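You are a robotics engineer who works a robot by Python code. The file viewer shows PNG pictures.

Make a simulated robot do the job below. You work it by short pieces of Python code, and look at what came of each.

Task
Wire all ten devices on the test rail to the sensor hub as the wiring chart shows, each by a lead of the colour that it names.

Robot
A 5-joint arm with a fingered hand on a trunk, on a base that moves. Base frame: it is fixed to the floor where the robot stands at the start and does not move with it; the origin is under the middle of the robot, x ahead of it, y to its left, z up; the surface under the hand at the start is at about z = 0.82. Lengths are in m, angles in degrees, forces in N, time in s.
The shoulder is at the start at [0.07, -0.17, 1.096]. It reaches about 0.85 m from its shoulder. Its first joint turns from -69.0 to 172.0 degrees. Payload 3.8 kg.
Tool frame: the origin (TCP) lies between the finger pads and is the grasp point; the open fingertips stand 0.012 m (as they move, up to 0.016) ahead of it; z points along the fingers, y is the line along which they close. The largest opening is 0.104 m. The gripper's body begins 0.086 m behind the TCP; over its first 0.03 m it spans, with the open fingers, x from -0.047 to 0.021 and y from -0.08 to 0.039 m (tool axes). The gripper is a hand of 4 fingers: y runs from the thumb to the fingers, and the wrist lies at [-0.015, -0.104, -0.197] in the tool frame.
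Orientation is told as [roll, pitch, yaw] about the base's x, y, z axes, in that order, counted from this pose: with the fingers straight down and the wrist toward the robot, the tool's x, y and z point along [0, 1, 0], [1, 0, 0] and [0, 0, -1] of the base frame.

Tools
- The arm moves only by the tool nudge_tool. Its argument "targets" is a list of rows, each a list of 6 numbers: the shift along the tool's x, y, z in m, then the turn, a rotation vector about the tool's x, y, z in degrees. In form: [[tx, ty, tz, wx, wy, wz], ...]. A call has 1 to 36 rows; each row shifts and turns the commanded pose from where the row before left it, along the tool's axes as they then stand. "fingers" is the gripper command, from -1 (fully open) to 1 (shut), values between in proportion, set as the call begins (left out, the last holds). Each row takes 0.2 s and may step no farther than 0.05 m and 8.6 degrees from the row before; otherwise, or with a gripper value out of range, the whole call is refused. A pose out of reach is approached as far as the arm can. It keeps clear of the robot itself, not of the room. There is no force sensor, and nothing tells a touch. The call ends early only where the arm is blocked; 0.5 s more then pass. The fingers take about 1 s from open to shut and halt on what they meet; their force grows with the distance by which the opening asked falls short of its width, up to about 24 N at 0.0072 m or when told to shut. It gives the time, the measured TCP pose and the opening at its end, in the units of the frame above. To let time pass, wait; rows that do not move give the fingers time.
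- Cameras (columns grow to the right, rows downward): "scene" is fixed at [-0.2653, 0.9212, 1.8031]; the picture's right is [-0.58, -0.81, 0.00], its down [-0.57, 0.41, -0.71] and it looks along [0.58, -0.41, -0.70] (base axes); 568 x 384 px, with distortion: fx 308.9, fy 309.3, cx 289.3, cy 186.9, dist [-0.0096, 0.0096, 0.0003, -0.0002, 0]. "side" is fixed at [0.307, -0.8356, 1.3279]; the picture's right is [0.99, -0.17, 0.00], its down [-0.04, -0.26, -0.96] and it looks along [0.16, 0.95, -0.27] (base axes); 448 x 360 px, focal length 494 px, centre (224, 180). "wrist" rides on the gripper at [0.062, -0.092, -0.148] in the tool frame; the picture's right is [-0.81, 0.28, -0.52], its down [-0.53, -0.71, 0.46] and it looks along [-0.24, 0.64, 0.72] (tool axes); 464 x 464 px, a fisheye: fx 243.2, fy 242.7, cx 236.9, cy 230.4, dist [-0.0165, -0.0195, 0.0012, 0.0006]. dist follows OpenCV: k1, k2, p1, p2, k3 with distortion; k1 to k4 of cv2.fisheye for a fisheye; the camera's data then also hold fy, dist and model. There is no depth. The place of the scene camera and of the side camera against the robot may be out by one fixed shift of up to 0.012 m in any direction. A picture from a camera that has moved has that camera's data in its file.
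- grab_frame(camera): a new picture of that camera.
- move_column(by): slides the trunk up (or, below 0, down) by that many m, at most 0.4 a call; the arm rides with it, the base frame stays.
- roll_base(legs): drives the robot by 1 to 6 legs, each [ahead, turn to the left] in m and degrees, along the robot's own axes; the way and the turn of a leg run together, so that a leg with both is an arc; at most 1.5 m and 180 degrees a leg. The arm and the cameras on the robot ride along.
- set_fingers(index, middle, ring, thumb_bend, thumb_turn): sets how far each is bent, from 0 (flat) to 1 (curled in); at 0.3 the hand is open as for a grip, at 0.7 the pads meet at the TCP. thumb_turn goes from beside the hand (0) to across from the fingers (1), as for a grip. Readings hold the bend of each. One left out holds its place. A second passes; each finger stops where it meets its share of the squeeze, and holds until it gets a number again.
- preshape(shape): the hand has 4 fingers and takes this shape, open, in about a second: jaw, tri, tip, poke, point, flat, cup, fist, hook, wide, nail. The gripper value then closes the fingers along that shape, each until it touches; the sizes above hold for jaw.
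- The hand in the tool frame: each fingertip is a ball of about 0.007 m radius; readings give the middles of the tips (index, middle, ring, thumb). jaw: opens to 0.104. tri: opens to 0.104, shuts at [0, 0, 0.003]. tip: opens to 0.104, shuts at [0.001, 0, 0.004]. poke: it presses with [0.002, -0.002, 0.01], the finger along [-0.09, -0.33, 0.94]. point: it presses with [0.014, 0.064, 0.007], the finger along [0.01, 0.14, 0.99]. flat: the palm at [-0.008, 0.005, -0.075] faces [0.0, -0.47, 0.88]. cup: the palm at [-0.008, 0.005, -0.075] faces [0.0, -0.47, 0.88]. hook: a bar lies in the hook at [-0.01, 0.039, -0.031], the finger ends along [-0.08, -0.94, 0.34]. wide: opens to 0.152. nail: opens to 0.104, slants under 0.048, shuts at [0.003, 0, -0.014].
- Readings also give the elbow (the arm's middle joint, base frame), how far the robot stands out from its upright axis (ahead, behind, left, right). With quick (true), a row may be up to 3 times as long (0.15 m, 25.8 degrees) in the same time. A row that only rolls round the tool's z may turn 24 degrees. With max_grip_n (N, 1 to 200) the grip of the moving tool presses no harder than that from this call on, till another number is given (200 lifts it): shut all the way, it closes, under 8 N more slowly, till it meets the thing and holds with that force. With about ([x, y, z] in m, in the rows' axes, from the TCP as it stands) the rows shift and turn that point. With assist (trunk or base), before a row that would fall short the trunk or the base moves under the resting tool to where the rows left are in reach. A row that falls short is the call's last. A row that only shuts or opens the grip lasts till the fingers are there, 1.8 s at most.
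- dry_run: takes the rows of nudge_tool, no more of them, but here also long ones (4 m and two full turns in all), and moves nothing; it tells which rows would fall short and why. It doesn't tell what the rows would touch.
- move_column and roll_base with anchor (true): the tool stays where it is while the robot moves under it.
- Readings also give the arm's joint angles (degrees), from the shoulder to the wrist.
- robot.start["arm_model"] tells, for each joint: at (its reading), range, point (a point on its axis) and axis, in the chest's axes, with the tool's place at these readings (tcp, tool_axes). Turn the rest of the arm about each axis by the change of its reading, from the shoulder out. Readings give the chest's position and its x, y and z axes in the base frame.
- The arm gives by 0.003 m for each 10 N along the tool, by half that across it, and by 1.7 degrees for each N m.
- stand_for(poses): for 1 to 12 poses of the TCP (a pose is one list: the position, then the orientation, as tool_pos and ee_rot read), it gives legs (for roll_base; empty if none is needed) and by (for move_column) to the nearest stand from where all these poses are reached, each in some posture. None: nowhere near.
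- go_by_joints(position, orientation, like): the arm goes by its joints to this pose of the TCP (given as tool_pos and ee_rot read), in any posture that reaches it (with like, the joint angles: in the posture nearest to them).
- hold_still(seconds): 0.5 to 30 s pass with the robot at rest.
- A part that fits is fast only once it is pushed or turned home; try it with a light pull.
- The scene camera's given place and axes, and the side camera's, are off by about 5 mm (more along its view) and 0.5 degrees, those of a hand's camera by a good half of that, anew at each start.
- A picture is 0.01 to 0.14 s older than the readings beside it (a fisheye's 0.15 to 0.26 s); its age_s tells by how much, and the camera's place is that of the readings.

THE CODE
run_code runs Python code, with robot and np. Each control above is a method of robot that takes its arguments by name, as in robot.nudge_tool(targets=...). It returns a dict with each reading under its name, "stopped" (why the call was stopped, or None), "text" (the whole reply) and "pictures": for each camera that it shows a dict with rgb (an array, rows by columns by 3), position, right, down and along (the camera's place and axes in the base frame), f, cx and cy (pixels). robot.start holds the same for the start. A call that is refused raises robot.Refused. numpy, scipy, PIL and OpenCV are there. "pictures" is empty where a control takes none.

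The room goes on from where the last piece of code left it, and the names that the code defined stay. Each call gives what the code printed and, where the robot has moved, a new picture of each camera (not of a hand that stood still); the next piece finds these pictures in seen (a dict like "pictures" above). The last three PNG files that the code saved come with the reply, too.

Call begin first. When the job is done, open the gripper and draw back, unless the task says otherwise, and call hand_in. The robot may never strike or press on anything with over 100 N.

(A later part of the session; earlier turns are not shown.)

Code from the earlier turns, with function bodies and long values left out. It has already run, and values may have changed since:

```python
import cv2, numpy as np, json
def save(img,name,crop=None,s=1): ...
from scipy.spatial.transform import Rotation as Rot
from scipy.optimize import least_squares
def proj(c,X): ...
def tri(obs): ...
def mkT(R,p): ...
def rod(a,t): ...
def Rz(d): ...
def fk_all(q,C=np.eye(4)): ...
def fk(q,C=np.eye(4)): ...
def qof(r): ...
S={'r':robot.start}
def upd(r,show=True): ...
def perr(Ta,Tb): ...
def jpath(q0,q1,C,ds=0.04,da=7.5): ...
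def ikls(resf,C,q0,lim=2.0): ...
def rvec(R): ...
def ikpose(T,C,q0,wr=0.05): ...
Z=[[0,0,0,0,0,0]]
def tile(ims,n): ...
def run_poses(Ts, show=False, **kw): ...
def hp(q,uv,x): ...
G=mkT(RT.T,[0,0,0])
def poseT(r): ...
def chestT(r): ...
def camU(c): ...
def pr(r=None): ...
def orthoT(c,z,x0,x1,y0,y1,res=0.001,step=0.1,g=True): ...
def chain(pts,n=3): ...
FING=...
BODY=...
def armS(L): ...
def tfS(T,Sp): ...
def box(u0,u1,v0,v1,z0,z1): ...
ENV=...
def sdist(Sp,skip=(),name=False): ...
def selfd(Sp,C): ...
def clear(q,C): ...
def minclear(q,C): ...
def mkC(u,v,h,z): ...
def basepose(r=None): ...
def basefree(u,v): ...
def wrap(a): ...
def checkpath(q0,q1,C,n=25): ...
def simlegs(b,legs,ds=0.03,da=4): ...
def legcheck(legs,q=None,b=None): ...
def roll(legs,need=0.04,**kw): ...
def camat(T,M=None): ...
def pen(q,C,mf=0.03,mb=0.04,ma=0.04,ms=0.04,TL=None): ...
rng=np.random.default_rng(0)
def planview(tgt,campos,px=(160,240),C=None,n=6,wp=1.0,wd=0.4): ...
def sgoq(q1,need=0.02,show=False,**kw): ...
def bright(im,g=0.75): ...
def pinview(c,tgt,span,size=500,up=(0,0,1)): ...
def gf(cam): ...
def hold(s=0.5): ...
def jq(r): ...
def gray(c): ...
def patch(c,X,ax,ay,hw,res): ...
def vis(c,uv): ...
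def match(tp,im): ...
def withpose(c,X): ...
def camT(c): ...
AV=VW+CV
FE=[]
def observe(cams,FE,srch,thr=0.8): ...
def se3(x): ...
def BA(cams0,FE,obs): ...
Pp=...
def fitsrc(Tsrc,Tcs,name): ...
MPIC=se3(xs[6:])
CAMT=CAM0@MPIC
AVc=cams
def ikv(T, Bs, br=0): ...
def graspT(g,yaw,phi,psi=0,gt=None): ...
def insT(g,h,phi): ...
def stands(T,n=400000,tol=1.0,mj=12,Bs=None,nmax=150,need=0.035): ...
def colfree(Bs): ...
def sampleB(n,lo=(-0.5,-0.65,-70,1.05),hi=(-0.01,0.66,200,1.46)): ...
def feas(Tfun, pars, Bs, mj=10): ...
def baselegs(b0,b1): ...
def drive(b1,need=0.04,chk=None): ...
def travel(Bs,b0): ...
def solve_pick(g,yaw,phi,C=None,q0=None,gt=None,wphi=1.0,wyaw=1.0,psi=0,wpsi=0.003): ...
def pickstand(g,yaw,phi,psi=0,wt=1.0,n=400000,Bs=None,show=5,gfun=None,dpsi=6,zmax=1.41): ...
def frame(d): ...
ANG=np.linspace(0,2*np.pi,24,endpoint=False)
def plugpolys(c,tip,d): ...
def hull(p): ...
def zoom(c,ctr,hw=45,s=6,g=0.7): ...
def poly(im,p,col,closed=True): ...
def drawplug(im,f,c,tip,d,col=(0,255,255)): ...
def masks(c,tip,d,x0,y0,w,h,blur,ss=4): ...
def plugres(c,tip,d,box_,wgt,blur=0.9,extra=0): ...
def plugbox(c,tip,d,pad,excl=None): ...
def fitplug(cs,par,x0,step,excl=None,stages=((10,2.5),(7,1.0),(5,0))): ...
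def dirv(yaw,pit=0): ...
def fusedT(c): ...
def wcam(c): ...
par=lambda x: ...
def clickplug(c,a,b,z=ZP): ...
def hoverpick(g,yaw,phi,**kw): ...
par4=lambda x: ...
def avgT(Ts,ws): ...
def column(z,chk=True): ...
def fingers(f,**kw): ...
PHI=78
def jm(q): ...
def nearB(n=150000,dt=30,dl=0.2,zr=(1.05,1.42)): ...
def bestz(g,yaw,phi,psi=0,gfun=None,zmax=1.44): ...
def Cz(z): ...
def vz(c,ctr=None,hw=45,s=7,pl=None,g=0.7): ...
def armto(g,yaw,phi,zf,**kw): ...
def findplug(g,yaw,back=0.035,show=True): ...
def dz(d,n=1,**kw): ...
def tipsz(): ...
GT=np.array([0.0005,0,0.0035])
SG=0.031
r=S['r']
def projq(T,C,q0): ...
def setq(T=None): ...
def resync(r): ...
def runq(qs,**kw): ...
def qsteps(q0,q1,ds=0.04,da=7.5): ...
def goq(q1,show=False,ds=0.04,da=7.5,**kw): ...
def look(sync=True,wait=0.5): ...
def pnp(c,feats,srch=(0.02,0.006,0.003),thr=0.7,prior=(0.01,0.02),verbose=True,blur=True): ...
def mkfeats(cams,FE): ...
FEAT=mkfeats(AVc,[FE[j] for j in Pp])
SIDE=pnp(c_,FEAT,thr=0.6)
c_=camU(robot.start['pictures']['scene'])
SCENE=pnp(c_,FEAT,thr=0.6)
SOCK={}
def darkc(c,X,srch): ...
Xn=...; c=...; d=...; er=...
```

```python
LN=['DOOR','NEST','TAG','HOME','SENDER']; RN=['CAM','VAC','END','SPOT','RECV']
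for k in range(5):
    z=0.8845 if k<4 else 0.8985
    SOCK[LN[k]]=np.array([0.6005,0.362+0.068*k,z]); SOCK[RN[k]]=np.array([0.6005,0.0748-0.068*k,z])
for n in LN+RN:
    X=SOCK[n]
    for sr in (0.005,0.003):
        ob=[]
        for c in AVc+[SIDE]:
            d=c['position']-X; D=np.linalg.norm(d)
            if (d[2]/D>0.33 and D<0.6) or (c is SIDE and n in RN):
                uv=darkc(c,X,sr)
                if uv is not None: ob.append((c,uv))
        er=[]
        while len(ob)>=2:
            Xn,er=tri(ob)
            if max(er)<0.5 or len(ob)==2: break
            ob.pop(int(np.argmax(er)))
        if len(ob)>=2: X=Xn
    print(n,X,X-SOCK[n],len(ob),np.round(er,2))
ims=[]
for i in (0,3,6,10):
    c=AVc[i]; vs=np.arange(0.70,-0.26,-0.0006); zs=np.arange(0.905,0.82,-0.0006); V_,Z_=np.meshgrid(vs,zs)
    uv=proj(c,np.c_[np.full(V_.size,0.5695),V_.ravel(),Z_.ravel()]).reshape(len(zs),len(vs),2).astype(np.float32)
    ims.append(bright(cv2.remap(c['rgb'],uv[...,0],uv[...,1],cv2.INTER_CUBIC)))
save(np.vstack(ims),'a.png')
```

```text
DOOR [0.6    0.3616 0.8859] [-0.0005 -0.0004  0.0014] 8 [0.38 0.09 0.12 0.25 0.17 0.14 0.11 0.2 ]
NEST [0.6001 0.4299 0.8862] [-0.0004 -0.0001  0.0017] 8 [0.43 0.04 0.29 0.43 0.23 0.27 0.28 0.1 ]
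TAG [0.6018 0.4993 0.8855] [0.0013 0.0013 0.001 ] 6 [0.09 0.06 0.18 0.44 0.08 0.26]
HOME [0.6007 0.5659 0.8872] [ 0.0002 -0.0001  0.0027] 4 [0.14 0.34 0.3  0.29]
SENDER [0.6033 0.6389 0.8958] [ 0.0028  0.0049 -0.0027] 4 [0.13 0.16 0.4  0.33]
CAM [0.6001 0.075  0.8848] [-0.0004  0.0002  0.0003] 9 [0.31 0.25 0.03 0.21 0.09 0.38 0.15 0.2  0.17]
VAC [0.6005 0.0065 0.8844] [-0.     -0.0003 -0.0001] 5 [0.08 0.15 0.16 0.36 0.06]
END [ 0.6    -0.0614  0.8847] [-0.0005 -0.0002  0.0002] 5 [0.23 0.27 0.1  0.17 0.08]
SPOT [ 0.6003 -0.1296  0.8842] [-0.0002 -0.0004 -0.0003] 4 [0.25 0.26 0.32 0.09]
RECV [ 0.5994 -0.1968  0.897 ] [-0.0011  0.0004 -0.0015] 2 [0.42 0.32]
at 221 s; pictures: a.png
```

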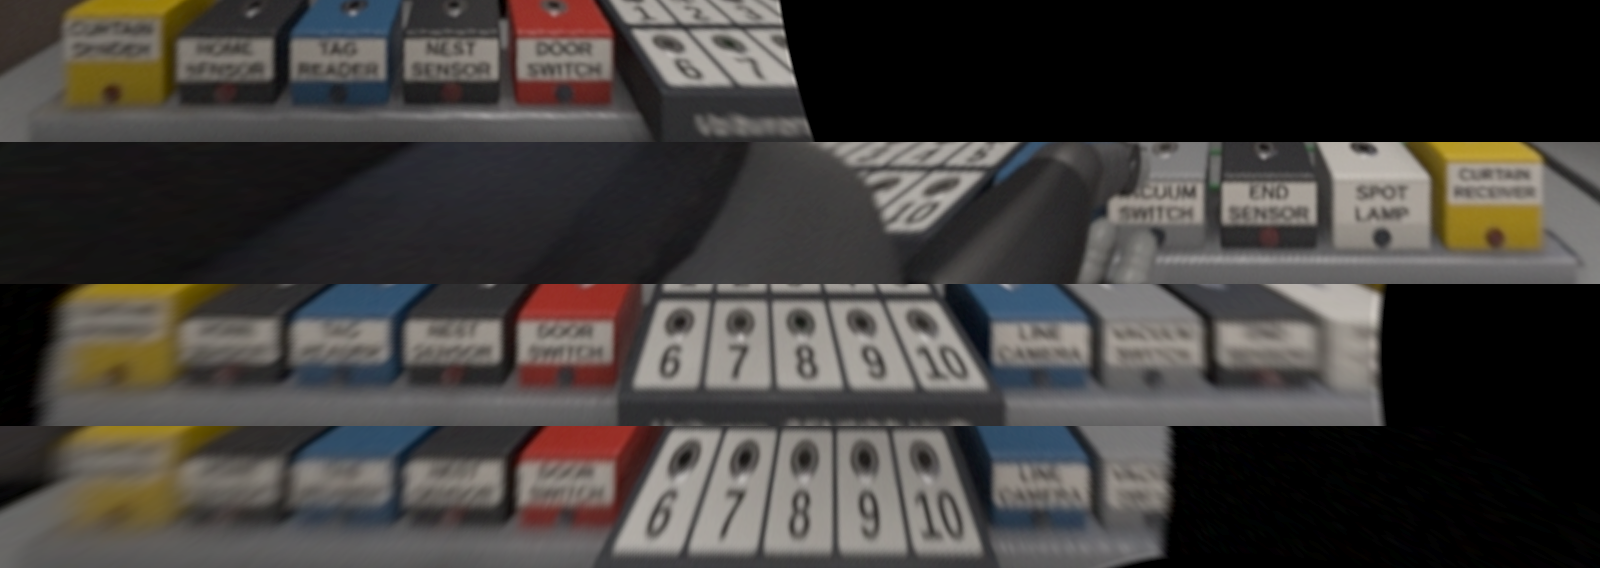

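```python
FE=[FE[j] for j in Pp]
n0=len(FE)
for k in range(5):
    for v in (0.362+0.068*k,0.0748-0.068*k):
        for dv in (-0.013,0.013):
            FE.append([np.array([0.5695,v+dv,0.869 if k<4 else 0.882]),np.array([0,-1.,0]),np.array([0,0,-1.]),0.0125])
for v in (0.27,0.235,0.2,0.165): FE.append([np.array([0.54,v,0.857]),np.array([0,-1.,0]),np.array([0,0,-1.]),0.012])
cams=AVc
for it,sr in enumerate((0.006,0.003)):
    obs=observe(cams,FE,sr,0.75); M,Tcs,Pp=BA(AV,FE,obs)
    cams=[withpose(c,T) for c,T in zip(AV,Tcs)]
    for j,p in Pp.items(): FE[j][0]=p
AVc=cams
print(np.array([np.r_[j,FE[j][0],sum(o_[1]==j for o_ in obs)] for j in Pp if j>=n0]))
for n in list(range(1,11))+LN+RN:
    X=SOCK[n]; ob=[]
    for c in AVc:
        d=c['position']-X; D=np.linalg.norm(d)
        if d[2]/D>0.33 and D<0.6:
            uv=darkc(c,X,0.004)
            if uv is not None: ob.append((c,uv))
    if len(ob)>2: Xn,er=tri(ob); print(n,Xn,(Xn-X)*1000,len(ob),round(max(er),2))
```

```text
nobs 367 med px 0.063 90% 0.150 M [1.3739 2.061  1.3644] [ 0.1369  0.0402 -0.0237]
nobs 369 med px 0.061 90% 0.141 M [1.3573 2.0429 1.3687] [ 0.1341  0.0428 -0.0275]
[[37.      0.5703  0.3488  0.8688  7.    ]
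 [38.      0.5708  0.3749  0.868   7.    ]
 [39.      0.571   0.0619  0.8679  7.    ]
 [40.      0.5707  0.0879  0.8683  8.    ]
 [41.      0.5704  0.4171  0.8685  5.    ]
 [42.      0.5712  0.4434  0.8677  5.    ]
 [43.      0.5709 -0.0063  0.8669  3.    ]
 [44.      0.571   0.02    0.8667  4.    ]
 [45.      0.5704  0.4855  0.8687  6.    ]
 [46.      0.5715  0.5122  0.8673  6.    ]
 [49.      0.5703  0.5542  0.8691  5.    ]
 [50.      0.5717  0.581   0.8672  5.    ]
 [53.      0.5696  0.6214  0.8831  5.    ]
 [57.      0.5407  0.2687  0.856   7.    ]
 [58.      0.5408  0.2357  0.856   8.    ]
 [59.      0.5408  0.2004  0.8569  7.    ]
 [60.      0.5412  0.1659  0.8559  7.    ]]
1 [0.6332 0.2947 0.873 ] [ 0.0489 -0.0297 -0.0967] 9 0.37
2 [0.6328 0.2565 0.8731] [ 0.05   -0.0456 -0.0859] 10 0.21
3 [0.6329 0.2185 0.8728] [ 0.1589 -0.053  -0.2693] 12 0.31
4 [0.633  0.1803 0.8726] [ 0.2556 -0.0859 -0.3209] 11 0.3
5 [0.6329 0.1422 0.8727] [ 0.1119 -0.0886 -0.0925] 11 0.4
6 [0.5787 0.2945 0.8731] [ 0.0167 -0.0502 -0.0841] 9 0.38
7 [0.5787 0.2565 0.873 ] [ 0.1015 -0.0736 -0.1718] 11 0.32
8 [0.5786 0.2183 0.8731] [ 0.1327 -0.0902 -0.1657] 10 0.35
9 [0.5784 0.1802 0.8732] [ 0.039  -0.0786 -0.0324] 10 0.45
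10 [0.5787 0.1422 0.8726] [ 0.0334 -0.0744  0.    ] 9 0.21
DOOR [0.6002 0.3617 0.8857] [-0.2551 -0.3224  1.2128] 9 0.61
NEST [0.6002 0.4299 0.8861] [-0.331  -0.0869  1.5541] 8 0.42
TAG [0.601  0.4983 0.8858] [0.5301 0.3133 1.3497] 6 0.54
HOME [0.6008 0.566  0.8863] [0.2512 0.0385 1.7913] 3 0.34
SENDER [0.6022 0.6365 0.8968] [ 1.7017  2.4591 -1.6588] 5 0.34
CAM [0.6004 0.0748 0.8846] [-0.1304  0.0394  0.1096] 8 0.3
VAC [0.601  0.0064 0.8841] [ 0.4965 -0.4254 -0.4259] 5 0.48
END [ 0.6    -0.0613  0.8849] [-0.4851 -0.1177  0.4378] 4 0.25
SPOT [ 0.6007 -0.1298  0.8841] [ 0.1702 -0.6369 -0.4287] 3 0.39
at 221 s; pictures: none, as the robot has not moved
```

```python
FEAT=mkfeats(AVc,[FE[j] for j in Pp])
for k in range(5):
    v=0.2184+0.0381*(2-k); z=0.8729+0.002*(v-0.218)
    SOCK[k+1]=np.array([0.6329,v,z]); SOCK[k+6]=np.array([0.5786,v,z])
    for nm,v in ((LN[k],0.3619+0.068*k),(RN[k],0.0748-0.068*k)): SOCK[nm]=np.array([0.6005,v,0.8852+0.003*(v-0.218)+(0.0125 if k==4 else 0)])
ENV['rail']=box(0.57,0.625,-0.23,0.665,0.8,0.886); ENV['railL']=box(0.57,0.625,0.332,0.665,0.8,0.886); ENV['rail']=box(0.57,0.625,-0.23,0.105,0.8,0.885)
ENV['railB']=box(0.56,0.635,-0.25,0.69,0.8,0.842); ENV['hub']=box(0.54,0.652,0.118,0.319,0.8,0.873)
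ENV['yL']=box(0.57,0.625,0.604,0.665,0.8,0.899); ENV['yR']=box(0.57,0.625,-0.228,-0.167,0.8,0.897)
ENV['chart']=(np.array([0.7185,0.22,1.037]),np.array([0.006,0.218,0.153]),rod((0,1,0),np.radians(20.9)))
print(np.array([FE[j][0] for j in Pp if 10<=j<n0])[[0,3,-4,-1]])
HP={'tip':GT+SG*np.array([np.sin(np.radians(PHI)),0,np.cos(np.radians(PHI))]),'d':np.array([np.sin(np.radians(PHI)),0,np.cos(np.radians(PHI))])}
def insTH(tip,h,hp=None):
    hp=hp or HP; d=hp['d']; y=np.array([0,1.,0]); y=y-d*(d@y); y/=np.linalg.norm(y)
    R=Rz(h)@np.array([[0,0,-1.],[0,1,0],np.cross([0,0,-1.],[0,1,0])]).T@np.array([d,y,np.cross(d,y)])
    return mkT(R,np.array(tip)-R@hp['tip'])
def insstand(X,h0=-20,hr=(-45,20),wh=0.3,wt=0.5,Bs=None,n=200000,show=5,zmax=1.40,hp=None):
    Bs=sampleB(n,hi=(-0.01,0.66,150,zmax)) if Bs is None else Bs
    hs,q=feas(lambda h:insTH(X+[0,0,-0.01],h,hp),np.arange(hr[0],hr[1]+1,5),Bs,mj=10); m=~np.isnan(hs); Bs,hs,q=Bs[m],hs[m],q[m]
    h2,q2=feas(lambda h:insTH(X+[0,0,0.03],h,hp),np.arange(hr[0]-15,hr[1]+16,5),Bs,mj=8); m=~np.isnan(h2); Bs,hs,q,h2=Bs[m],hs[m],q[m],h2[m]
    s=wh*np.abs(hs-h0)-np.minimum(jm(q),30)+wt*travel(Bs,basepose())+0.7*np.abs(h2-hs); out=[]
    for k in np.argsort(s)[:300]:
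        c=clear(q[k],mkC(*Bs[k]))
        if c['a'][0]>0.06 and c['s']>0.04: out.append(np.r_[Bs[k],hs[k],h2[k]-hs[k],q[k],s[k],c['a'][0],c['b'][0]])
        if len(out)>=show: break
    out=np.array(out); print(out.round(2)); return out
o=insstand(SOCK[1]); o2=insstand(SOCK[1],wt=2)
b=basepose(); Bs=np.tile(b,(4000,1)); Bs[:,2]+=rng.uniform(-70,10,4000); Bs[:,3]=rng.uniform(1.1,1.4,4000); o3=insstand(SOCK[1],Bs=Bs)
```

```text
[[0.672  0.4024 0.9206]
 [0.6732 0.1718 0.9229]
 [0.7249 0.0594 1.0654]
 [0.7419 0.0594 1.1119]]
[[ -0.18   0.27  22.03   1.24 -20.41  -0.29  30.42   7.39  62.9  -13.14 -76.26 -23.42   0.08   0.01]
 [ -0.12   0.3   21.87   1.31 -19.57  -0.23  17.98   8.13  68.85  -6.64 -74.87 -23.33   0.08   0.01]
 [ -0.12   0.3   21.05   1.29 -19.81  -0.23  18.04   6.89  71.95  -9.73 -76.07 -23.27   0.08   0.01]
 [ -0.15   0.27  24.99   1.3  -18.06  -0.3   22.46  10.06  63.33  -5.76 -73.29 -23.18   0.08   0.01]
 [ -0.2    0.3   29.4    1.25 -20.01  -0.73  25.86  19.48  62.92 -10.15 -65.   -23.17   0.08   0.01]]
[[ -0.2   -0.04  92.86   1.11 -30.68  -6.48 -21.18  82.72  70.38 -63.27  27.82 -14.21   0.08   0.01]
 [ -0.19  -0.04  95.12   1.09 -42.33  -3.82 -10.88  79.14  65.77 -73.51  20.23 -12.99   0.08   0.01]
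 [ -0.17  -0.03  61.61   1.19   2.12  -1.83  24.1   35.03  68.19 -18.03 -50.6  -12.64   0.06   0.02]
 [ -0.16  -0.03  62.13   1.25   5.87  -1.29  19.13  34.28  63.45  -7.51 -50.05 -12.28   0.07   0.02]
 [ -0.18  -0.06  61.96   1.18   1.62  -1.6   29.29  32.9   63.   -17.58 -53.99 -12.2    0.06   0.02]]
[[ -0.17  -0.04  90.16   1.1  -31.57  -5.5  -20.28  83.48  80.08 -71.51  26.97 -20.9    0.08   0.01]
 [ -0.17  -0.04  53.79   1.2    0.63  -0.98  32.    22.33  62.85 -16.98 -63.64 -20.67   0.06   0.02]
 [ -0.17  -0.04  55.1    1.2    1.02  -1.08  30.66  24.13  63.29 -16.48 -61.82 -20.53   0.06   0.02]
 [ -0.17  -0.04  55.27   1.2    1.12  -1.08  30.47  24.29  62.92 -15.97 -61.64 -20.51   0.07   0.02]
 [ -0.17  -0.04  55.51   1.2    1.04  -1.13  30.25  24.82  64.17 -17.13 -61.14 -20.49   0.06   0.02]]
at 221 s; pictures: none, as the robot has not moved
```

```python
from scipy.spatial.transform import Slerp
def chunks(legs,dl=0.10,dt=14):
    out=[]
    for d,t in legs:
        if abs(d)<0.002 and abs(t)<0.3: continue
        n=int(max(1,np.ceil(max(abs(d)/dl,abs(t)/dt)))); out+=[[d/n,t/n]]*n
    return out
def softq(p,R,C,q0,wr=0.06,mf=0.05):
    def res(T,q):
        return np.r_[(T[:3,3]-p),rvec(T[:3,:3]@R.T)*wr,pen(q,C,mf,0.05,0.05,0.04)*6,(q-q0)*4e-4,np.maximum(0,30-q[2])*2e-3]*100
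    return ikls(res,C,q0,5)[0]
def plancarry(b1,q1,pts,legs=None,verbose=True,wr=0.06,dzmax=0.05,mf=0.05):
    b0=basepose(); b0[3]=S['C'][2,3]
    if legs is None:
        for legs in baselegs(b0,b1):
            p=simlegs(b0,legs)
            if min(basefree(x[0],x[1]) for x in p)>-0.005 and colfree(p).min()>0.04: break
        else: raise RuntimeError('no base path')
    ch=chunks(legs); n=max(len(ch),int(np.ceil(abs(b1[3]-b0[3])/dzmax)),3); ch=ch+[[0,0]]*(n-len(ch))
    T1=fk(q1,mkC(*b1)); sl=Slerp([0,1],Rot.from_matrix([S['Tc'][:3,:3],T1[:3,:3]])); pts=np.array(pts,float)
    cum=np.r_[0,np.cumsum(np.linalg.norm(np.diff(pts,axis=0),axis=1)+1e-6)]; cum/=cum[-1]
    b=b0.copy(); q=S['q'].copy(); plan=[]; worst=9; trace=[]
    for k,l in enumerate(ch):
        t=(k+0.5)/n; e=simlegs(b,[l])[-1]; z=b0[3]+(b1[3]-b0[3])*(k+1)/n; bm=np.r_[(b[:3]+e)/2,(b[3]+z)/2]
        p=np.array([np.interp(t,cum,pts[:,i]) for i in range(3)])
        qn=softq(p,sl(t).as_matrix(),mkC(*bm),q,wr,mf)
        c1=min(minclear(q+(qn-q)*s,mkC(*b)) for s in np.linspace(0.15,1,7)); bn=np.r_[e,z]
        c2=min(minclear(qn,mkC(*(b+(bn-b)*s))) for s in (0.5,1)); c3=minclear(qn,mkC(*np.r_[e,b[3]]))
        trace+=[fk(q+(qn-q)*s,mkC(*b))[:3,3] for s in (0.5,1)]+[fk(qn,mkC(*bn))[:3,3]]
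        if verbose: print(k,np.round(l,2),'z %.2f'%z,qn.round(0),fk(qn,mkC(*b))[:3,3].round(2),fk(qn,mkC(*bn))[:3,3].round(2),'rot %.0f'%np.degrees(np.linalg.norm(rvec(fk(qn,mkC(*bm))[:3,:3]@sl(t).as_matrix().T))),'clr %.3f'%min(c1,c2,c3))
        plan.append((qn,l,z)); worst=min(worst,c1,c2,c3); b=bn; q=qn
    c=checkpath(q,q1,mkC(*b)); trace=np.array(trace)
    print('steps',n,'worst %.3f'%worst,'last %.3f'%c,'dq',(q1-q).round(0),'box',trace.min(0).round(2),trace.max(0).round(2))
    return dict(plan=plan,worst=worst,trace=trace,b1=b1,q1=q1)
def held(): return S['r']['opening']>0.004
def docarry(pl,need=0.025,hold_=True,upto=None):
    assert pl['worst']>need
    while pl['plan'] and (upto is None or upto>0):
        qn,l,z=pl['plan'].pop(0); r=goq(qn,ds=0.03,da=6)
        if r['stopped']: return False
        if abs(l[0])>1e-4 or abs(l[1])>1e-3:
            r=robot.roll_base(legs=[[float(l[0]),float(l[1])]]); resync(r)
            if r['stopped']: print(r['text'][:300]); return False
        column(z,False)
        if hold_ and not held(): print('LOST',S['r']['opening']); return False
        if upto: upto-=1
    pr(); return True
def solve_ins(tip,C=None,q0=None,hp=None,dw=(0,0,-1)):
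    C=S['C'] if C is None else C; hp=hp or HP; dw=np.array(dw,float)
    q,c=ikls(lambda T,q:np.r_[(T[:3,:3]@hp['tip']+T[:3,3]-tip)*1000,(T[:3,:3]@hp['d']-dw)*100],C,S['q'] if q0 is None else q0)
    if c>0.05: print('solve_ins cost',c)
    return q
b1=o[0][:4]; q1=solve_ins(SOCK[1]+[-0.06,0,0.08],mkC(*b1),o[0][6:11]); print(q1)
pl=plancarry(b1,q1,[(0.30,0.37,0.94),(0.36,0.35,1.0),(0.48,0.31,1.0)])
```

```text
[ 22.7304   7.2997  94.1506 -36.6742 -75.8785]
0 [  0.   -10.16] z 1.46 [-53.  62.  54.  35.  92.] [0.27 0.41 0.95] [0.34 0.33 0.93] rot 11 clr 0.062
1 [  0.   -10.16] z 1.45 [-55.  74.  70.  22.  94.] [0.28 0.41 0.96] [0.35 0.32 0.94] rot 12 clr 0.104
2 [  0.   -10.16] z 1.43 [-55.  86.  86.   1.  94.] [0.29 0.4  0.98] [0.36 0.32 0.96] rot 8 clr 0.116
3 [0.08 0.  ] z 1.41 [-59.  94.  84.  12.  97.] [0.34 0.33 0.97] [0.34 0.4  0.96] rot 20 clr 0.123
4 [0.08 0.  ] z 1.39 [-61.  89.  64.  53.  94.] [0.36 0.32 0.99] [0.36 0.4  0.97] rot 48 clr 0.124
5 [0.08 0.  ] z 1.37 [-61.  80.  49.  78.  86.] [0.38 0.32 1.  ] [0.37 0.39 0.98] rot 65 clr 0.136
6 [0.08 0.  ] z 1.35 [-61.  72.  35.  95.  76.] [0.4  0.31 1.  ] [0.39 0.38 0.98] rot 73 clr 0.134
7 [  0.   -11.79] z 1.33 [-59.  74.  31. 100.  68.] [0.4 0.4 1. ] [0.42 0.28 0.98] rot 78 clr 0.125
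8 [  0.   -11.79] z 1.31 [-53.  83.  42.  93.  63.] [0.42 0.4  1.  ] [0.43 0.27 0.98] rot 81 clr 0.122
9 [  0.   -11.79] z 1.29 [-46.  91.  57.  79.  57.] [0.43 0.4  1.  ] [0.45 0.27 0.98] rot 79 clr 0.124
10 [  0.   -11.79] z 1.28 [-38.  96.  78.  53.  48.] [0.45 0.4  1.  ] [0.46 0.27 0.98] rot 68 clr 0.116
11 [  0.   -11.79] z 1.26 [-25.  84. 118. -16.  20.] [0.45 0.38 1.01] [0.46 0.24 0.99] rot 30 clr 0.106
12 [  0.   -11.79] z 1.24 [  3.  18. 117. -34. -50.] [0.47 0.37 1.01] [0.47 0.24 0.99] rot 17 clr 0.070
steps 13 worst 0.062 last 0.053 dq [ 20. -11. -23.  -3. -26.] box [0.27 0.24 0.92] [0.48 0.41 1.01]
at 221 s; pictures: none, as the robot has not moved
```

```python
def seeable(X,q,C,cam):
    T,L=fk_all(q,C); Sp=np.vstack([armS(L),tfS(T,BODY),tfS(T,FING)]); d=cam['position']-X; d/=np.linalg.norm(d)
    w=Sp[:,:3]-X; t=np.maximum(w@d,0); return (np.linalg.norm(w-t[:,None]*d,axis=1)-Sp[:,3]).min()
for row in (o[0],o3[0],o3[1]):
    C=mkC(*row[:4]); X=SOCK[1]+[0,0,0.005]; q=solve_ins(X,C,row[6:11]); print(row[:5].round(2),'side %.3f scene %.3f'%(seeable(X+[0,0,.005],q,C,SIDE),seeable(X+[0,0,.005],q,C,SCENE)))
b=basepose()
for hd in (50,60,70,80,90):
    Bs=np.tile(b,(40,1)); Bs[:,2]=hd; Bs[:,3]=np.linspace(1.05,1.44,40)
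    hs,q=feas(lambda h:insTH(SOCK[1],h),np.arange(-60,50,5),Bs); print(hd,[(round(z,2),int(h)) for z,h in zip(Bs[::5,3],hs[::5]) if not np.isnan(h)])
b1=np.r_[b[:2],o3[1][2:4]]; q1=solve_ins(SOCK[1]+[-0.06,0,0.08],mkC(*b1),o3[1][6:11]); print(q1)
pl2=plancarry(b1,q1,[(0.30,0.37,0.94),(0.36,0.35,1.0),(0.48,0.31,1.0)])
```

```text
[ -0.18   0.27  22.03   1.24 -20.41] side 0.013 scene -0.005
[ -0.17  -0.04  90.16   1.1  -31.57] side 0.013 scene -0.007
[-0.17 -0.04 53.79  1.2   0.63] side 0.010 scene -0.004
50 [(np.float64(1.05), -3), (np.float64(1.1), -2), (np.float64(1.15), -1), (np.float64(1.2), 0), (np.float64(1.25), 0)]
60 [(np.float64(1.05), -4), (np.float64(1.1), -2), (np.float64(1.15), 0), (np.float64(1.2), 2), (np.float64(1.25), 3), (np.float64(1.3), 4)]
70 [(np.float64(1.05), -6), (np.float64(1.1), 0), (np.float64(1.15), 6), (np.float64(1.2), 10), (np.float64(1.25), 11), (np.float64(1.3), 11)]
80 [(np.float64(1.2), 39), (np.float64(1.25), 32)]
90 []
[ 27.3006  22.9727  90.5087 -39.983  -62.1125]
0 [  0.   -13.89] z 1.44 [-55.  67.  55.  38.  92.] [0.26 0.42 0.97] [0.36 0.31 0.92] rot 16 clr 0.066
1 [  0.   -13.89] z 1.39 [-57.  86.  66.  37.  95.] [0.29 0.42 0.99] [0.39 0.3  0.94] rot 29 clr 0.101
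2 [  0.   -13.89] z 1.34 [-51. 100.  77.  31.  90.] [0.32 0.42 1.01] [0.41 0.29 0.97] rot 37 clr 0.121
3 [  0.   -13.89] z 1.29 [-48. 120. 106. -21.  85.] [0.35 0.4  1.02] [0.44 0.27 0.98] rot 16 clr 0.132
4 [  0.   -13.89] z 1.24 [-47. 142. 107. -21.  96.] [0.39 0.36 1.04] [0.47 0.21 0.99] rot 24 clr 0.128
5 [0 0] z 1.20 [-39. 142. 109. -17.  93.] [0.47 0.23 1.05] [0.47 0.23 1.  ] rot 36 clr 0.135
steps 6 worst 0.066 last 0.043 dq [  66. -119.  -18.  -23. -155.] box [0.26 0.21 0.92] [0.47 0.42 1.05]
at 221 s; pictures: none, as the robot has not moved
```

```python
def softq(p,R,C,q0,wr=0.03,mf=0.05,qref=None):
    qref=q0 if qref is None else qref
    def res(T,q):
        return np.r_[(T[:3,3]-p),rvec(T[:3,:3]@R.T)*wr,pen(q,C,mf,0.05,0.05,0.04)*6,(q-q0)*2e-4,(q-qref)*6e-4,np.maximum(0,30-q[2])*2e-3]*100
    return ikls(res,C,q0,5)[0]
def plancarry(b1,q1,pts,legs=None,verbose=True,wr=0.03,dzmax=0.05,mf=0.05,dl=0.10,dt=14):
    b0=basepose(); b0[3]=S['C'][2,3]
    if legs is None:
        for legs in baselegs(b0,b1):
            p=simlegs(b0,legs)
            if min(basefree(x[0],x[1]) for x in p)>-0.005 and colfree(p).min()>0.04: break
        else: raise RuntimeError('no base path')
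    ch=chunks(legs,dl,dt); n=max(len(ch),int(np.ceil(abs(b1[3]-b0[3])/dzmax)),3); ch=ch+[[0,0]]*(n-len(ch))
    T1=fk(q1,mkC(*b1)); sl=Slerp([0,1],Rot.from_matrix([S['Tc'][:3,:3],T1[:3,:3]])); pts=np.array(pts,float)
    cum=np.r_[0,np.cumsum(np.linalg.norm(np.diff(pts,axis=0),axis=1)+1e-6)]; cum/=cum[-1]
    b=b0.copy(); q=S['q'].copy(); plan=[]; worst=9; trace=[]
    for k,l in enumerate(ch):
        t=(k+0.5)/n; e=simlegs(b,[l])[-1]; z=b0[3]+(b1[3]-b0[3])*(k+1)/n; bm=np.r_[(b[:3]+e)/2,(b[3]+z)/2]
        p=np.array([np.interp(t,cum,pts[:,i]) for i in range(3)])
        qn=softq(p,sl(t).as_matrix(),mkC(*bm),q,wr,mf,S['q']+(q1-S['q'])*t)
        c1=min(minclear(q+(qn-q)*s,mkC(*b)) for s in np.linspace(0.15,1,7)); bn=np.r_[e,z]
        c2=min(minclear(qn,mkC(*(b+(bn-b)*s))) for s in (0.5,1)); c3=minclear(qn,mkC(*np.r_[e,b[3]]))
        trace+=[fk(q+(qn-q)*s,mkC(*b))[:3,3] for s in (0.5,1)]+[fk(qn,mkC(*bn))[:3,3]]
        Tm=fk(qn,mkC(*bm))
        if verbose: print(k,np.round(l,2),'z %.2f'%z,qn.round(0),fk(qn,mkC(*b))[:3,3].round(2),fk(qn,mkC(*bn))[:3,3].round(2),'rot %.0f'%np.degrees(np.linalg.norm(rvec(Tm[:3,:3]@sl(t).as_matrix().T))),'d',(Tm[:3,:3]@HP['d']).round(1),'clr %.3f'%min(c1,c2,c3))
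        plan.append((qn,l,z)); worst=min(worst,c1,c2,c3); b=bn; q=qn
    c=checkpath(q,q1,mkC(*b)); trace=np.array(trace)
    print('steps',n,'worst %.3f'%worst,'last %.3f'%c,'dq',(q1-q).round(0),'box',trace.min(0).round(2),trace.max(0).round(2))
    return dict(plan=plan,worst=worst,trace=trace,b1=b1,q1=q1)
pl2=plancarry(b1,q1,[(0.30,0.37,0.94),(0.36,0.35,1.0),(0.48,0.31,1.0)])
def fixed(name):
    c=gf(name); ref=SIDE if name=='side' else SCENE; return withpose(c,camT(ref))
if pl2['worst']>0.04:
    docarry(pl2,upto=3); c=look(); save(vz(c),'a.png'); save(fixed('side')['rgb'],'b.png',(0,60,300,300),4)
```

```text
0 [  0.   -13.89] z 1.44 [-51.  64.  51.  45.  82.] [0.26 0.42 0.97] [0.36 0.31 0.92] rot 20 d [-1.  -0.3  0.1] clr 0.065
1 [  0.   -13.89] z 1.39 [-44.  73.  58.  52.  67.] [0.29 0.42 0.99] [0.38 0.3  0.94] rot 39 d [-0.9 -0.4 -0.1] clr 0.101
2 [  0.   -13.89] z 1.34 [-33.  75.  70.  48.  46.] [0.31 0.42 1.01] [0.41 0.29 0.97] rot 52 d [-0.8 -0.4 -0.4] clr 0.116
3 [  0.   -13.89] z 1.29 [-18.  62. 108. -21.   8.] [0.35 0.41 1.02] [0.44 0.28 0.97] rot 28 d [-0.5  0.  -0.9] clr 0.122
4 [  0.   -13.89] z 1.24 [  4.  29. 108. -26. -27.] [0.38 0.4  1.02] [0.47 0.25 0.97] rot 27 d [-0.3  0.3 -0.9] clr 0.066
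5 [0 0] z 1.20 [ 25.  14. 106. -60. -51.] [0.47 0.32 1.02] [0.47 0.32 0.98] rot 13 d [-0.3  0.1 -0.9] clr 0.026
steps 6 worst 0.026 last 0.026 dq [  3.   8. -15.  20. -12.] box [0.26 0.25 0.92] [0.48 0.42 1.02]
at 221 s; pictures: none, as the robot has not moved
```

```python
b1=np.r_[b[:2],57,1.26]; q1=solve_ins(SOCK[1]+[-0.06,0,0.08],mkC(*b1),o3[1][6:11]); print(q1)
pl2=plancarry(b1,q1,[(0.30,0.37,0.94),(0.36,0.35,1.0),(0.48,0.31,1.0)])
if pl2['worst']>0.04:
    docarry(pl2,upto=4); c=look(); save(vz(c),'a.png'); save(fixed('side')['rgb'],'b.png',(0,60,300,300),4)
```

```text
[ 20.0779  27.5631  85.546  -28.5779 -56.5546]
0 [  0.   -13.25] z 1.44 [-52.  64.  50.  45.  81.] [0.27 0.42 0.97] [0.36 0.31 0.93] rot 21 d [-1.  -0.3  0. ] clr 0.065
1 [  0.   -13.25] z 1.39 [-45.  73.  55.  55.  63.] [0.3  0.42 1.  ] [0.39 0.3  0.95] rot 42 d [-0.9 -0.5 -0.1] clr 0.105
2 [  0.   -13.25] z 1.35 [-34.  75.  65.  52.  38.] [0.33 0.41 1.01] [0.42 0.29 0.97] rot 56 d [-0.7 -0.5 -0.5] clr 0.123
3 [  0.   -13.25] z 1.30 [-18.  62. 108. -32.  -3.] [0.38 0.4  1.02] [0.46 0.27 0.97] rot 21 d [-0.3 -0.1 -0.9] clr 0.113
4 [  0.   -13.25] z 1.26 [  2.  36. 105. -28. -38.] [0.42 0.39 1.02] [0.5  0.24 0.98] rot 14 d [-0.1  0.1 -1. ] clr 0.099
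steps 5 worst 0.065 last 0.086 dq [ 18.  -9. -19.  -0. -18.] box [0.27 0.24 0.93] [0.5  0.42 1.02]
t 238.8 stop None tcp [0.4611 0.2674 0.9709] open 0.0083 q [-18.3  62.5 108.8 -32.9  -3. ] chest [-0.167  -0.0382  1.3017] hd 70.26
at 239 s; pictures: scene, wrist, side, a.png, b.png
```

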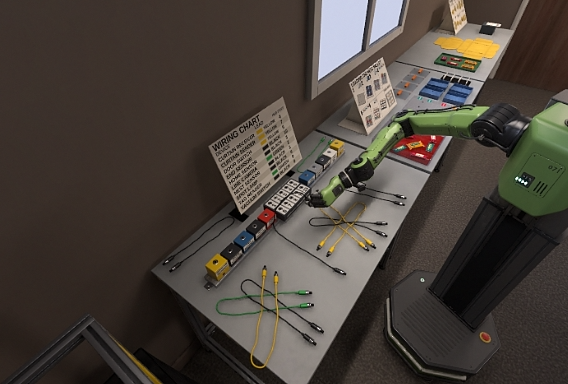

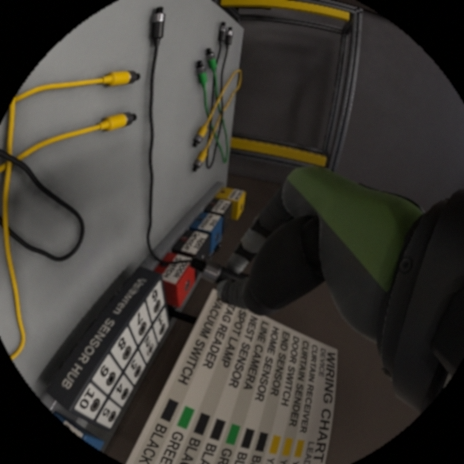

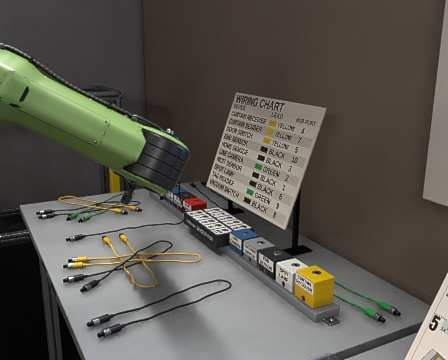

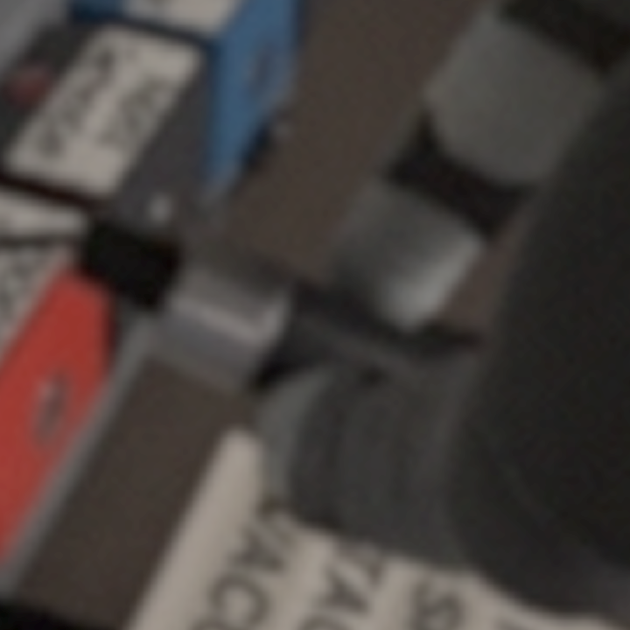

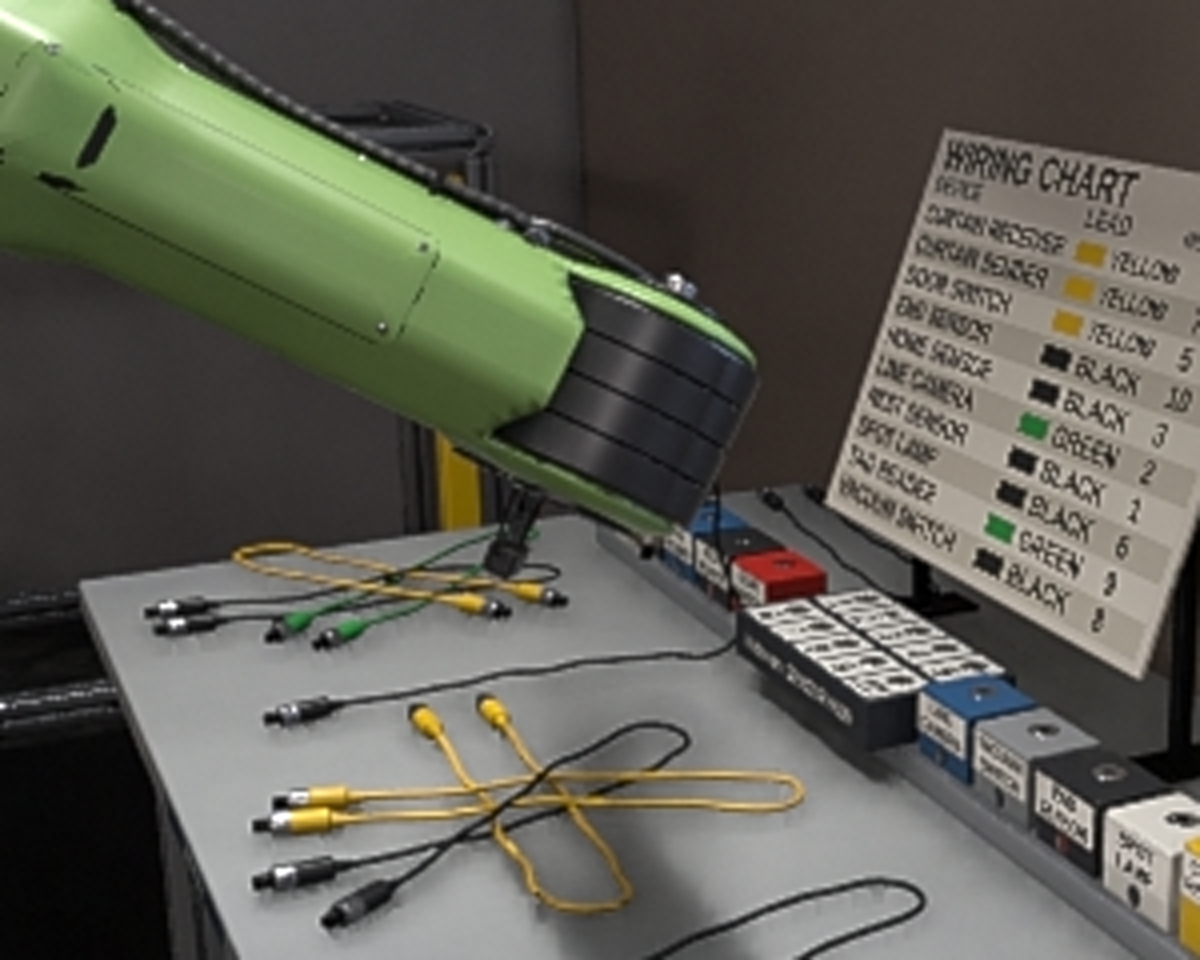

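```python
docarry(pl2)
def line_ins(tip,n=None,step=0.012,**kw):
    p0=(S['Tc']@np.r_[HP['tip'],1])[:3]; d0=S['Tc'][:3,:3]@HP['d']; tip=np.array(tip,float); dw=np.array(kw.pop('dw',(0,0,-1)),float)
    n=n or int(max(1,np.ceil(np.linalg.norm(tip-p0)/step),np.ceil(np.degrees(np.linalg.norm(d0-dw))/3))); qs=[]; q=S['q']
    for k in range(1,n+1):
        dd=d0+(dw-d0)*k/n; qn=solve_ins(p0+(tip-p0)*k/n,q0=q,dw=dd/np.linalg.norm(dd)); qs+=qsteps(q,qn); q=qn
    return runq(qs,**kw)
sgoq(solve_ins(SOCK[1]+[-0.06,0,0.08],q0=pl2['q1']))
line_ins(SOCK[1]+[0,0,0.03]); c=look(); print(clear(S['q'],S['C'])); pr()
cp=pnp(c,FEAT,(0.006,0.003),prior=(0.002,0.004))
def upright(c,X,span=0.12,size=700,g=0.6):
    v=pinview(c,X,span,size); v['rgb']=bright(v['rgb'],g); return v
def ring(im,v,X,r=0.008,col=(255,0,255)): poly(im,proj(v,X+r*np.c_[np.cos(ANG),np.sin(ANG),0*ANG]),col)
def insview(cp,X,sd_=None,span=0.12,pl=True):
    Tt=camT(cp)@np.linalg.inv(CAMT); tip=(Tt@np.r_[HP['tip'],1])[:3]; d=Tt[:3,:3]@HP['d']; ims=[]
    for cc in [cp]+([sd_] if sd_ is not None else []):
        v=upright(cc,X+[0,0,0.025],span if cc is cp else span*1.5); im=v['rgb']
        if pl: drawplug(im,lambda x:x,v,tip,d); ring(im,v,X)
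        ims.append(im)
    return ims
s_=fixed('side'); save(tile(insview(cp,SOCK[1],s_,0.14),2),'a.png'); save(fixed('scene')['rgb'],'b.png',(200,140,380,290),5)
```

```text
t 243.7 stop None tcp [0.4983 0.2446 0.9785] open 0.0083 q [  2.3  36.  104.6 -28.4 -38.7] chest [-0.1666 -0.0383  1.2624] hd 56.96
{'f': (np.float64(0.03021510606985965), 'chart'), 'b': (np.float64(0.05620641344879783), 'railL'), 'a': (np.float64(0.10409861303383776), 'hub'), 's': np.float64(0.1511092925840552)}
t 247.3 stop None tcp [0.6294 0.2941 0.9351] open 0.0076 q [ 28.8  26.   60.6 -12.4 -59.6] chest [-0.1664 -0.0382  1.2624] hd 56.96
pnp n 21 inl 16 med 0.12 corr [ 0.16  0.83 -1.64  0.06 -0.17 -0.04]
at 247 s; pictures: scene, wrist, side, a.png, b.png
```

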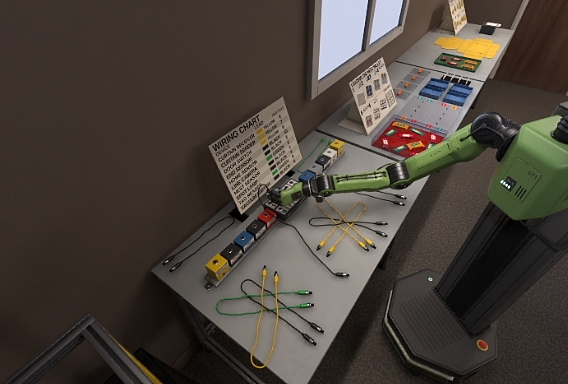

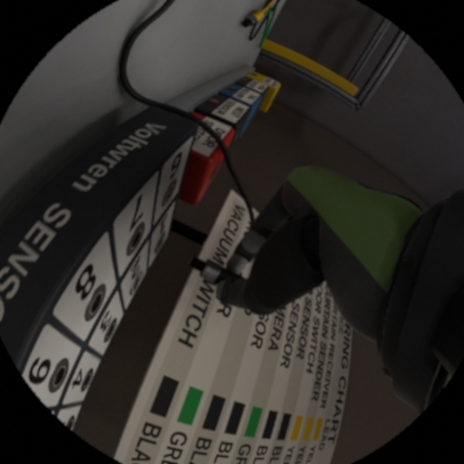

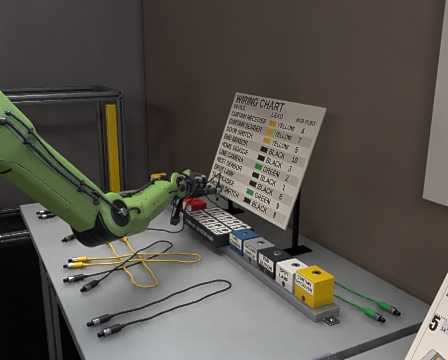

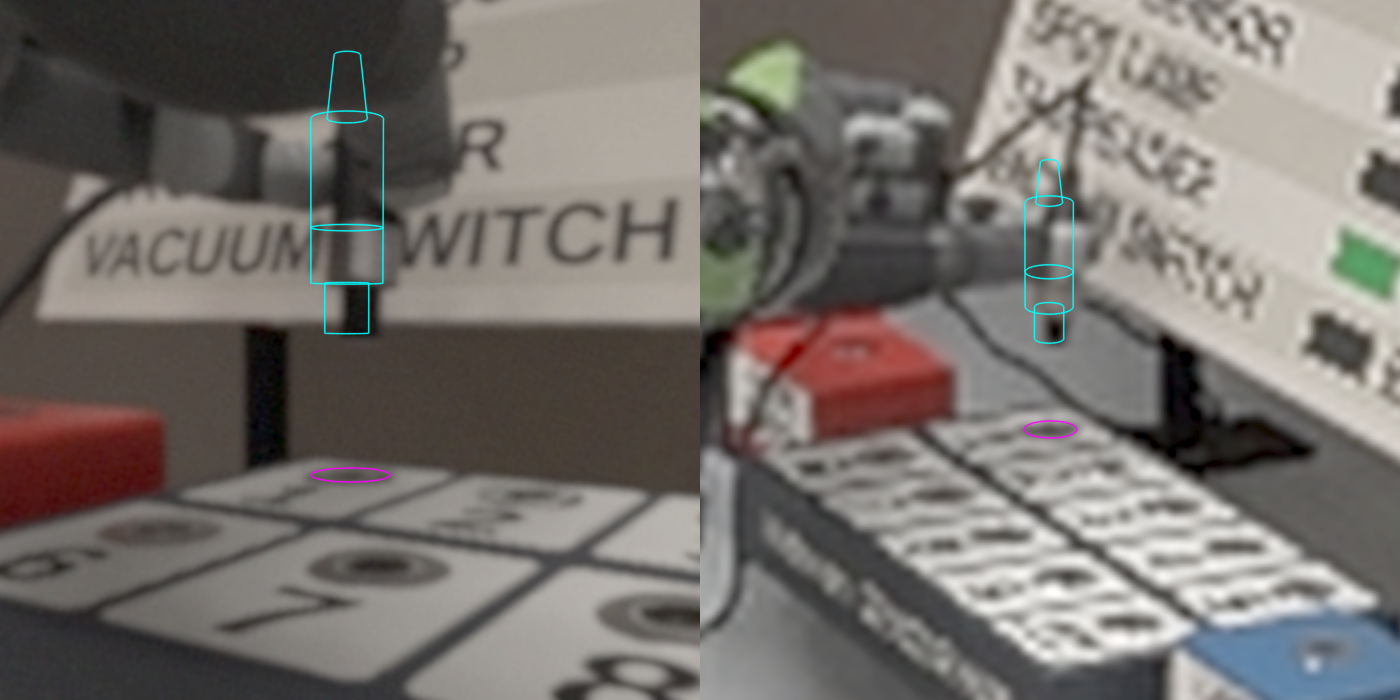

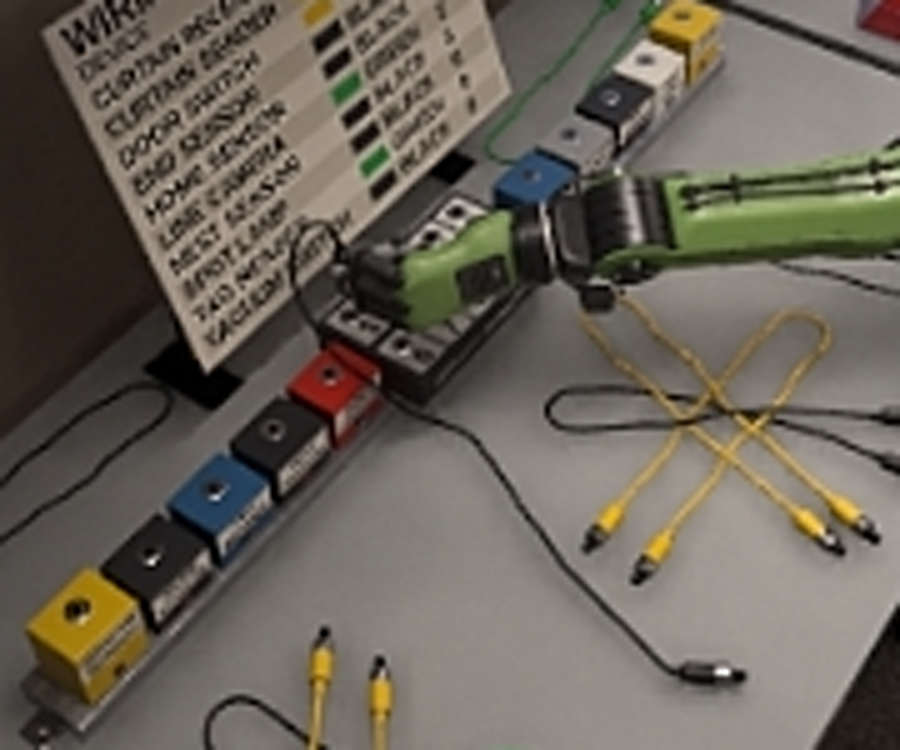

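```python
def tipworld(cp,hp=None):
    hp=hp or HP; Tt=camT(cp)@np.linalg.inv(CAMT); return (Tt@np.r_[hp['tip'],1])[:3],Tt[:3,:3]@hp['d']
def avgpic(name,n=4):
    cs=[fixed(name) if name!='wrist' else gf('wrist') for k in range(n)]; c=cs[0]; c['rgb']=np.mean([x['rgb'] for x in cs],0).round().astype(np.uint8); return c
def ticks(im,step=50):
    for k in range(0,im.shape[1],step):
        cv2.line(im,(k,0),(k,8),(255,255,0),1); cv2.line(im,(0,k),(8,k),(255,255,0),1)
        if k%100==0: cv2.putText(im,str(k),(k+2,20),0,0.4,(255,255,0),1); cv2.putText(im,str(k),(10,k+4),0,0.4,(255,255,0),1)
    return im
def closeups(cp,s_,draw=True,g=0.5):
    tip,d=tipworld(cp); vs=[upright(cp,tip-0.02*d,0.07,600,g),upright(s_,tip-0.03*d,0.10,600,g+0.15)]; ims=[ticks(v['rgb'].copy()) for v in vs]
    for v in vs:
        im=v['rgb'].copy(); drawplug(im,lambda x:x,v,tip,d); ims.append(im)
    return vs,ims
s_=avgpic('side'); a_=avgpic('wrist'); cp['rgb']=a_['rgb']
vs,ims=closeups(cp,s_); save(tile(ims[:2],2),'a.png',None,1); print(S['r']['fingertips'])
```

```text
[[0.0014, 0.01, 0.0037], [-0.0085, -0.0015, -0.0577], [-0.025, -0.0036, -0.0657], [0.0008, -0.0124, 0.0033]]
at 247 s; pictures: a.png
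```

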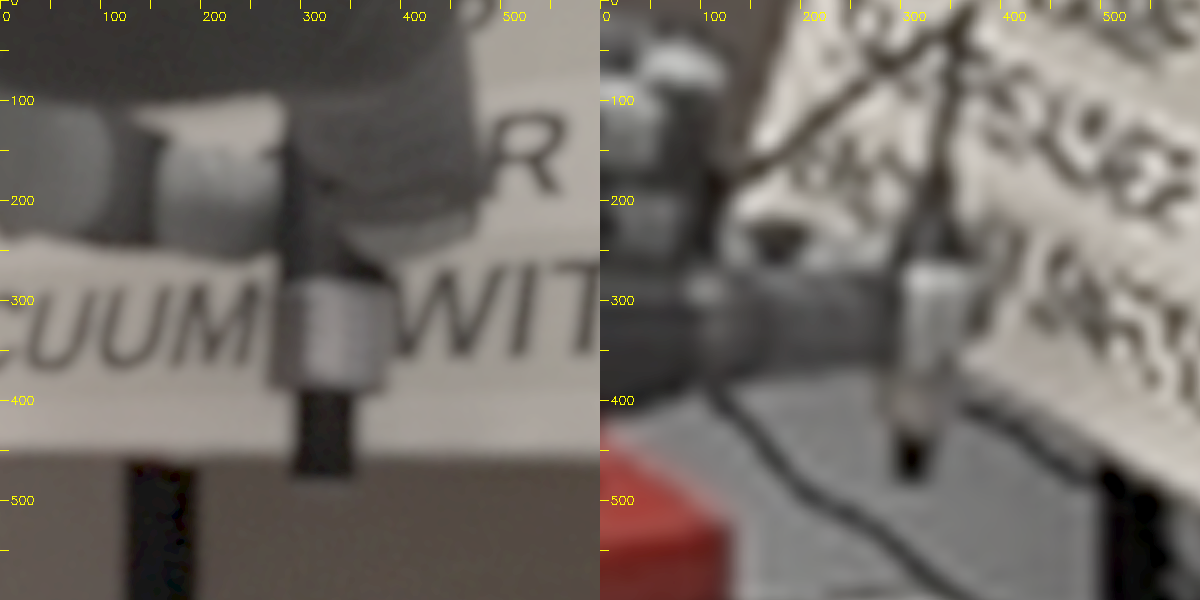

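```python
PSEG=[(0.0,0.0102,0.0037,0.0037),(0.0102,0.0222,0.0069,0.0069),(0.0222,0.0430,0.0069,0.0069),(0.0430,0.056,0.004,0.0024)]
def hp_of(x):
    d=np.array([np.sin(np.radians(x[3]))*np.cos(np.radians(x[4])),np.sin(np.radians(x[4])),np.cos(np.radians(x[3]))*np.cos(np.radians(x[4]))])
    return dict(tip=np.array(x[:3]),d=d)
def hp_info(hp):
    s=(hp['tip'][0]-0.001)/hp['d'][0]; g_=hp['tip']-hp['d']*s
    return 'tip %s phi %.1f skew %.1f pinch at s=%.4f y=%.4f z=%.4f'%(hp['tip'].round(4),np.degrees(np.arctan2(hp['d'][0],hp['d'][2])),np.degrees(np.arcsin(hp['d'][1])),s,g_[1],g_[2])
def clickhand(cp,items,ym=None,phi0=None):
    # items: (view, tip px, upper px on axis, sigma_m)
    Tt=camT(cp)@np.linalg.inv(CAMT); ft=np.array(S['r']['fingertips']); ym=(ft[0,1]+ft[3,1])/2 if ym is None else ym
    p0=np.degrees(np.arctan2(HP['d'][0],HP['d'][2])) if phi0 is None else phi0
    def f(x):
        hp=hp_of(x); tip=(Tt@np.r_[hp['tip'],1])[:3]; d=Tt[:3,:3]@hp['d']; out=[]
        for v,a,b,sg in items:
            m=np.linalg.norm(tip-v['position'])/v['f']; pa=proj(v,tip); out+=list((pa-a)*m/np.array([sg,sg*1.5]))
            if b is not None:
                pb=proj(v,tip-0.04*d); n=(pb-pa)/np.linalg.norm(pb-pa); e=np.array(b)-pa; out.append((e[0]*n[1]-e[1]*n[0])*m/sg)
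        s=(hp['tip'][0]-0.001)/hp['d'][0]; g_=hp['tip']-hp['d']*s
        return np.r_[out,(g_[1]-ym)/0.0008,x[4]/2.5,(x[3]-p0)/10,(g_[2]-0.005)/0.005]
    s=least_squares(f,np.r_[HP['tip'],p0,0],x_scale=[.001,.001,.001,1,1]); hp=hp_of(s.x); print(hp_info(hp),'res',s.fun.round(1)); return hp
HP=clickhand(cp,[(vs[0],(322,479),(345,130),0.0003),(vs[1],(311,484),(338,180),0.0007)])
def offset(cp,c): return (camT(cp)@np.linalg.inv(CAMT)@np.r_[HP['tip'],1])[:3]-(S['Tc']@np.r_[HP['tip'],1])[:3]
OFF=offset(cp,c); print('map-cmd offset',OFF)
line_ins(SOCK[1]+[0,0,0.015]-OFF); line_ins(SOCK[1]+[0,0,0.004]-OFF)
c=look(); cp=pnp(c,FEAT,(0.004,0.002),prior=(0.002,0.004)); print(tipworld(cp)[0]-SOCK[1],tipworld(cp)[1],S['r']['opening'],clear(S['q'],S['C']))
s_=avgpic('side'); save(tile(insview(cp,SOCK[1],s_,0.09),2),'a.png')
```

```text
tip [ 0.0315 -0.0023  0.0112] phi 83.8 skew 0.7 pinch at s=0.0307 y=-0.0027 z=0.0079 res [-0.1  0.3 -0.9  0.3 -0.8  0.9 -1.8  0.3  0.6  0.6]
map-cmd offset [ 0.0003  0.0007 -0.001 ]
pnp n 13 inl 10 med 0.13 corr [ 0.23  0.87 -1.   -0.15 -0.1   0.01]
[-0.0008 -0.0001  0.0041] [-0.0004 -0.0045 -1.    ] 0.0076 {'f': (np.float64(0.013033382555760507), 'railL'), 'b': (np.float64(0.024403410611623506), 'table'), 'a': (np.float64(0.0774386208680027), 'hub'), 's': np.float64(0.14604567886478703)}
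at 249 s; pictures: scene, wrist, side, a.png
```

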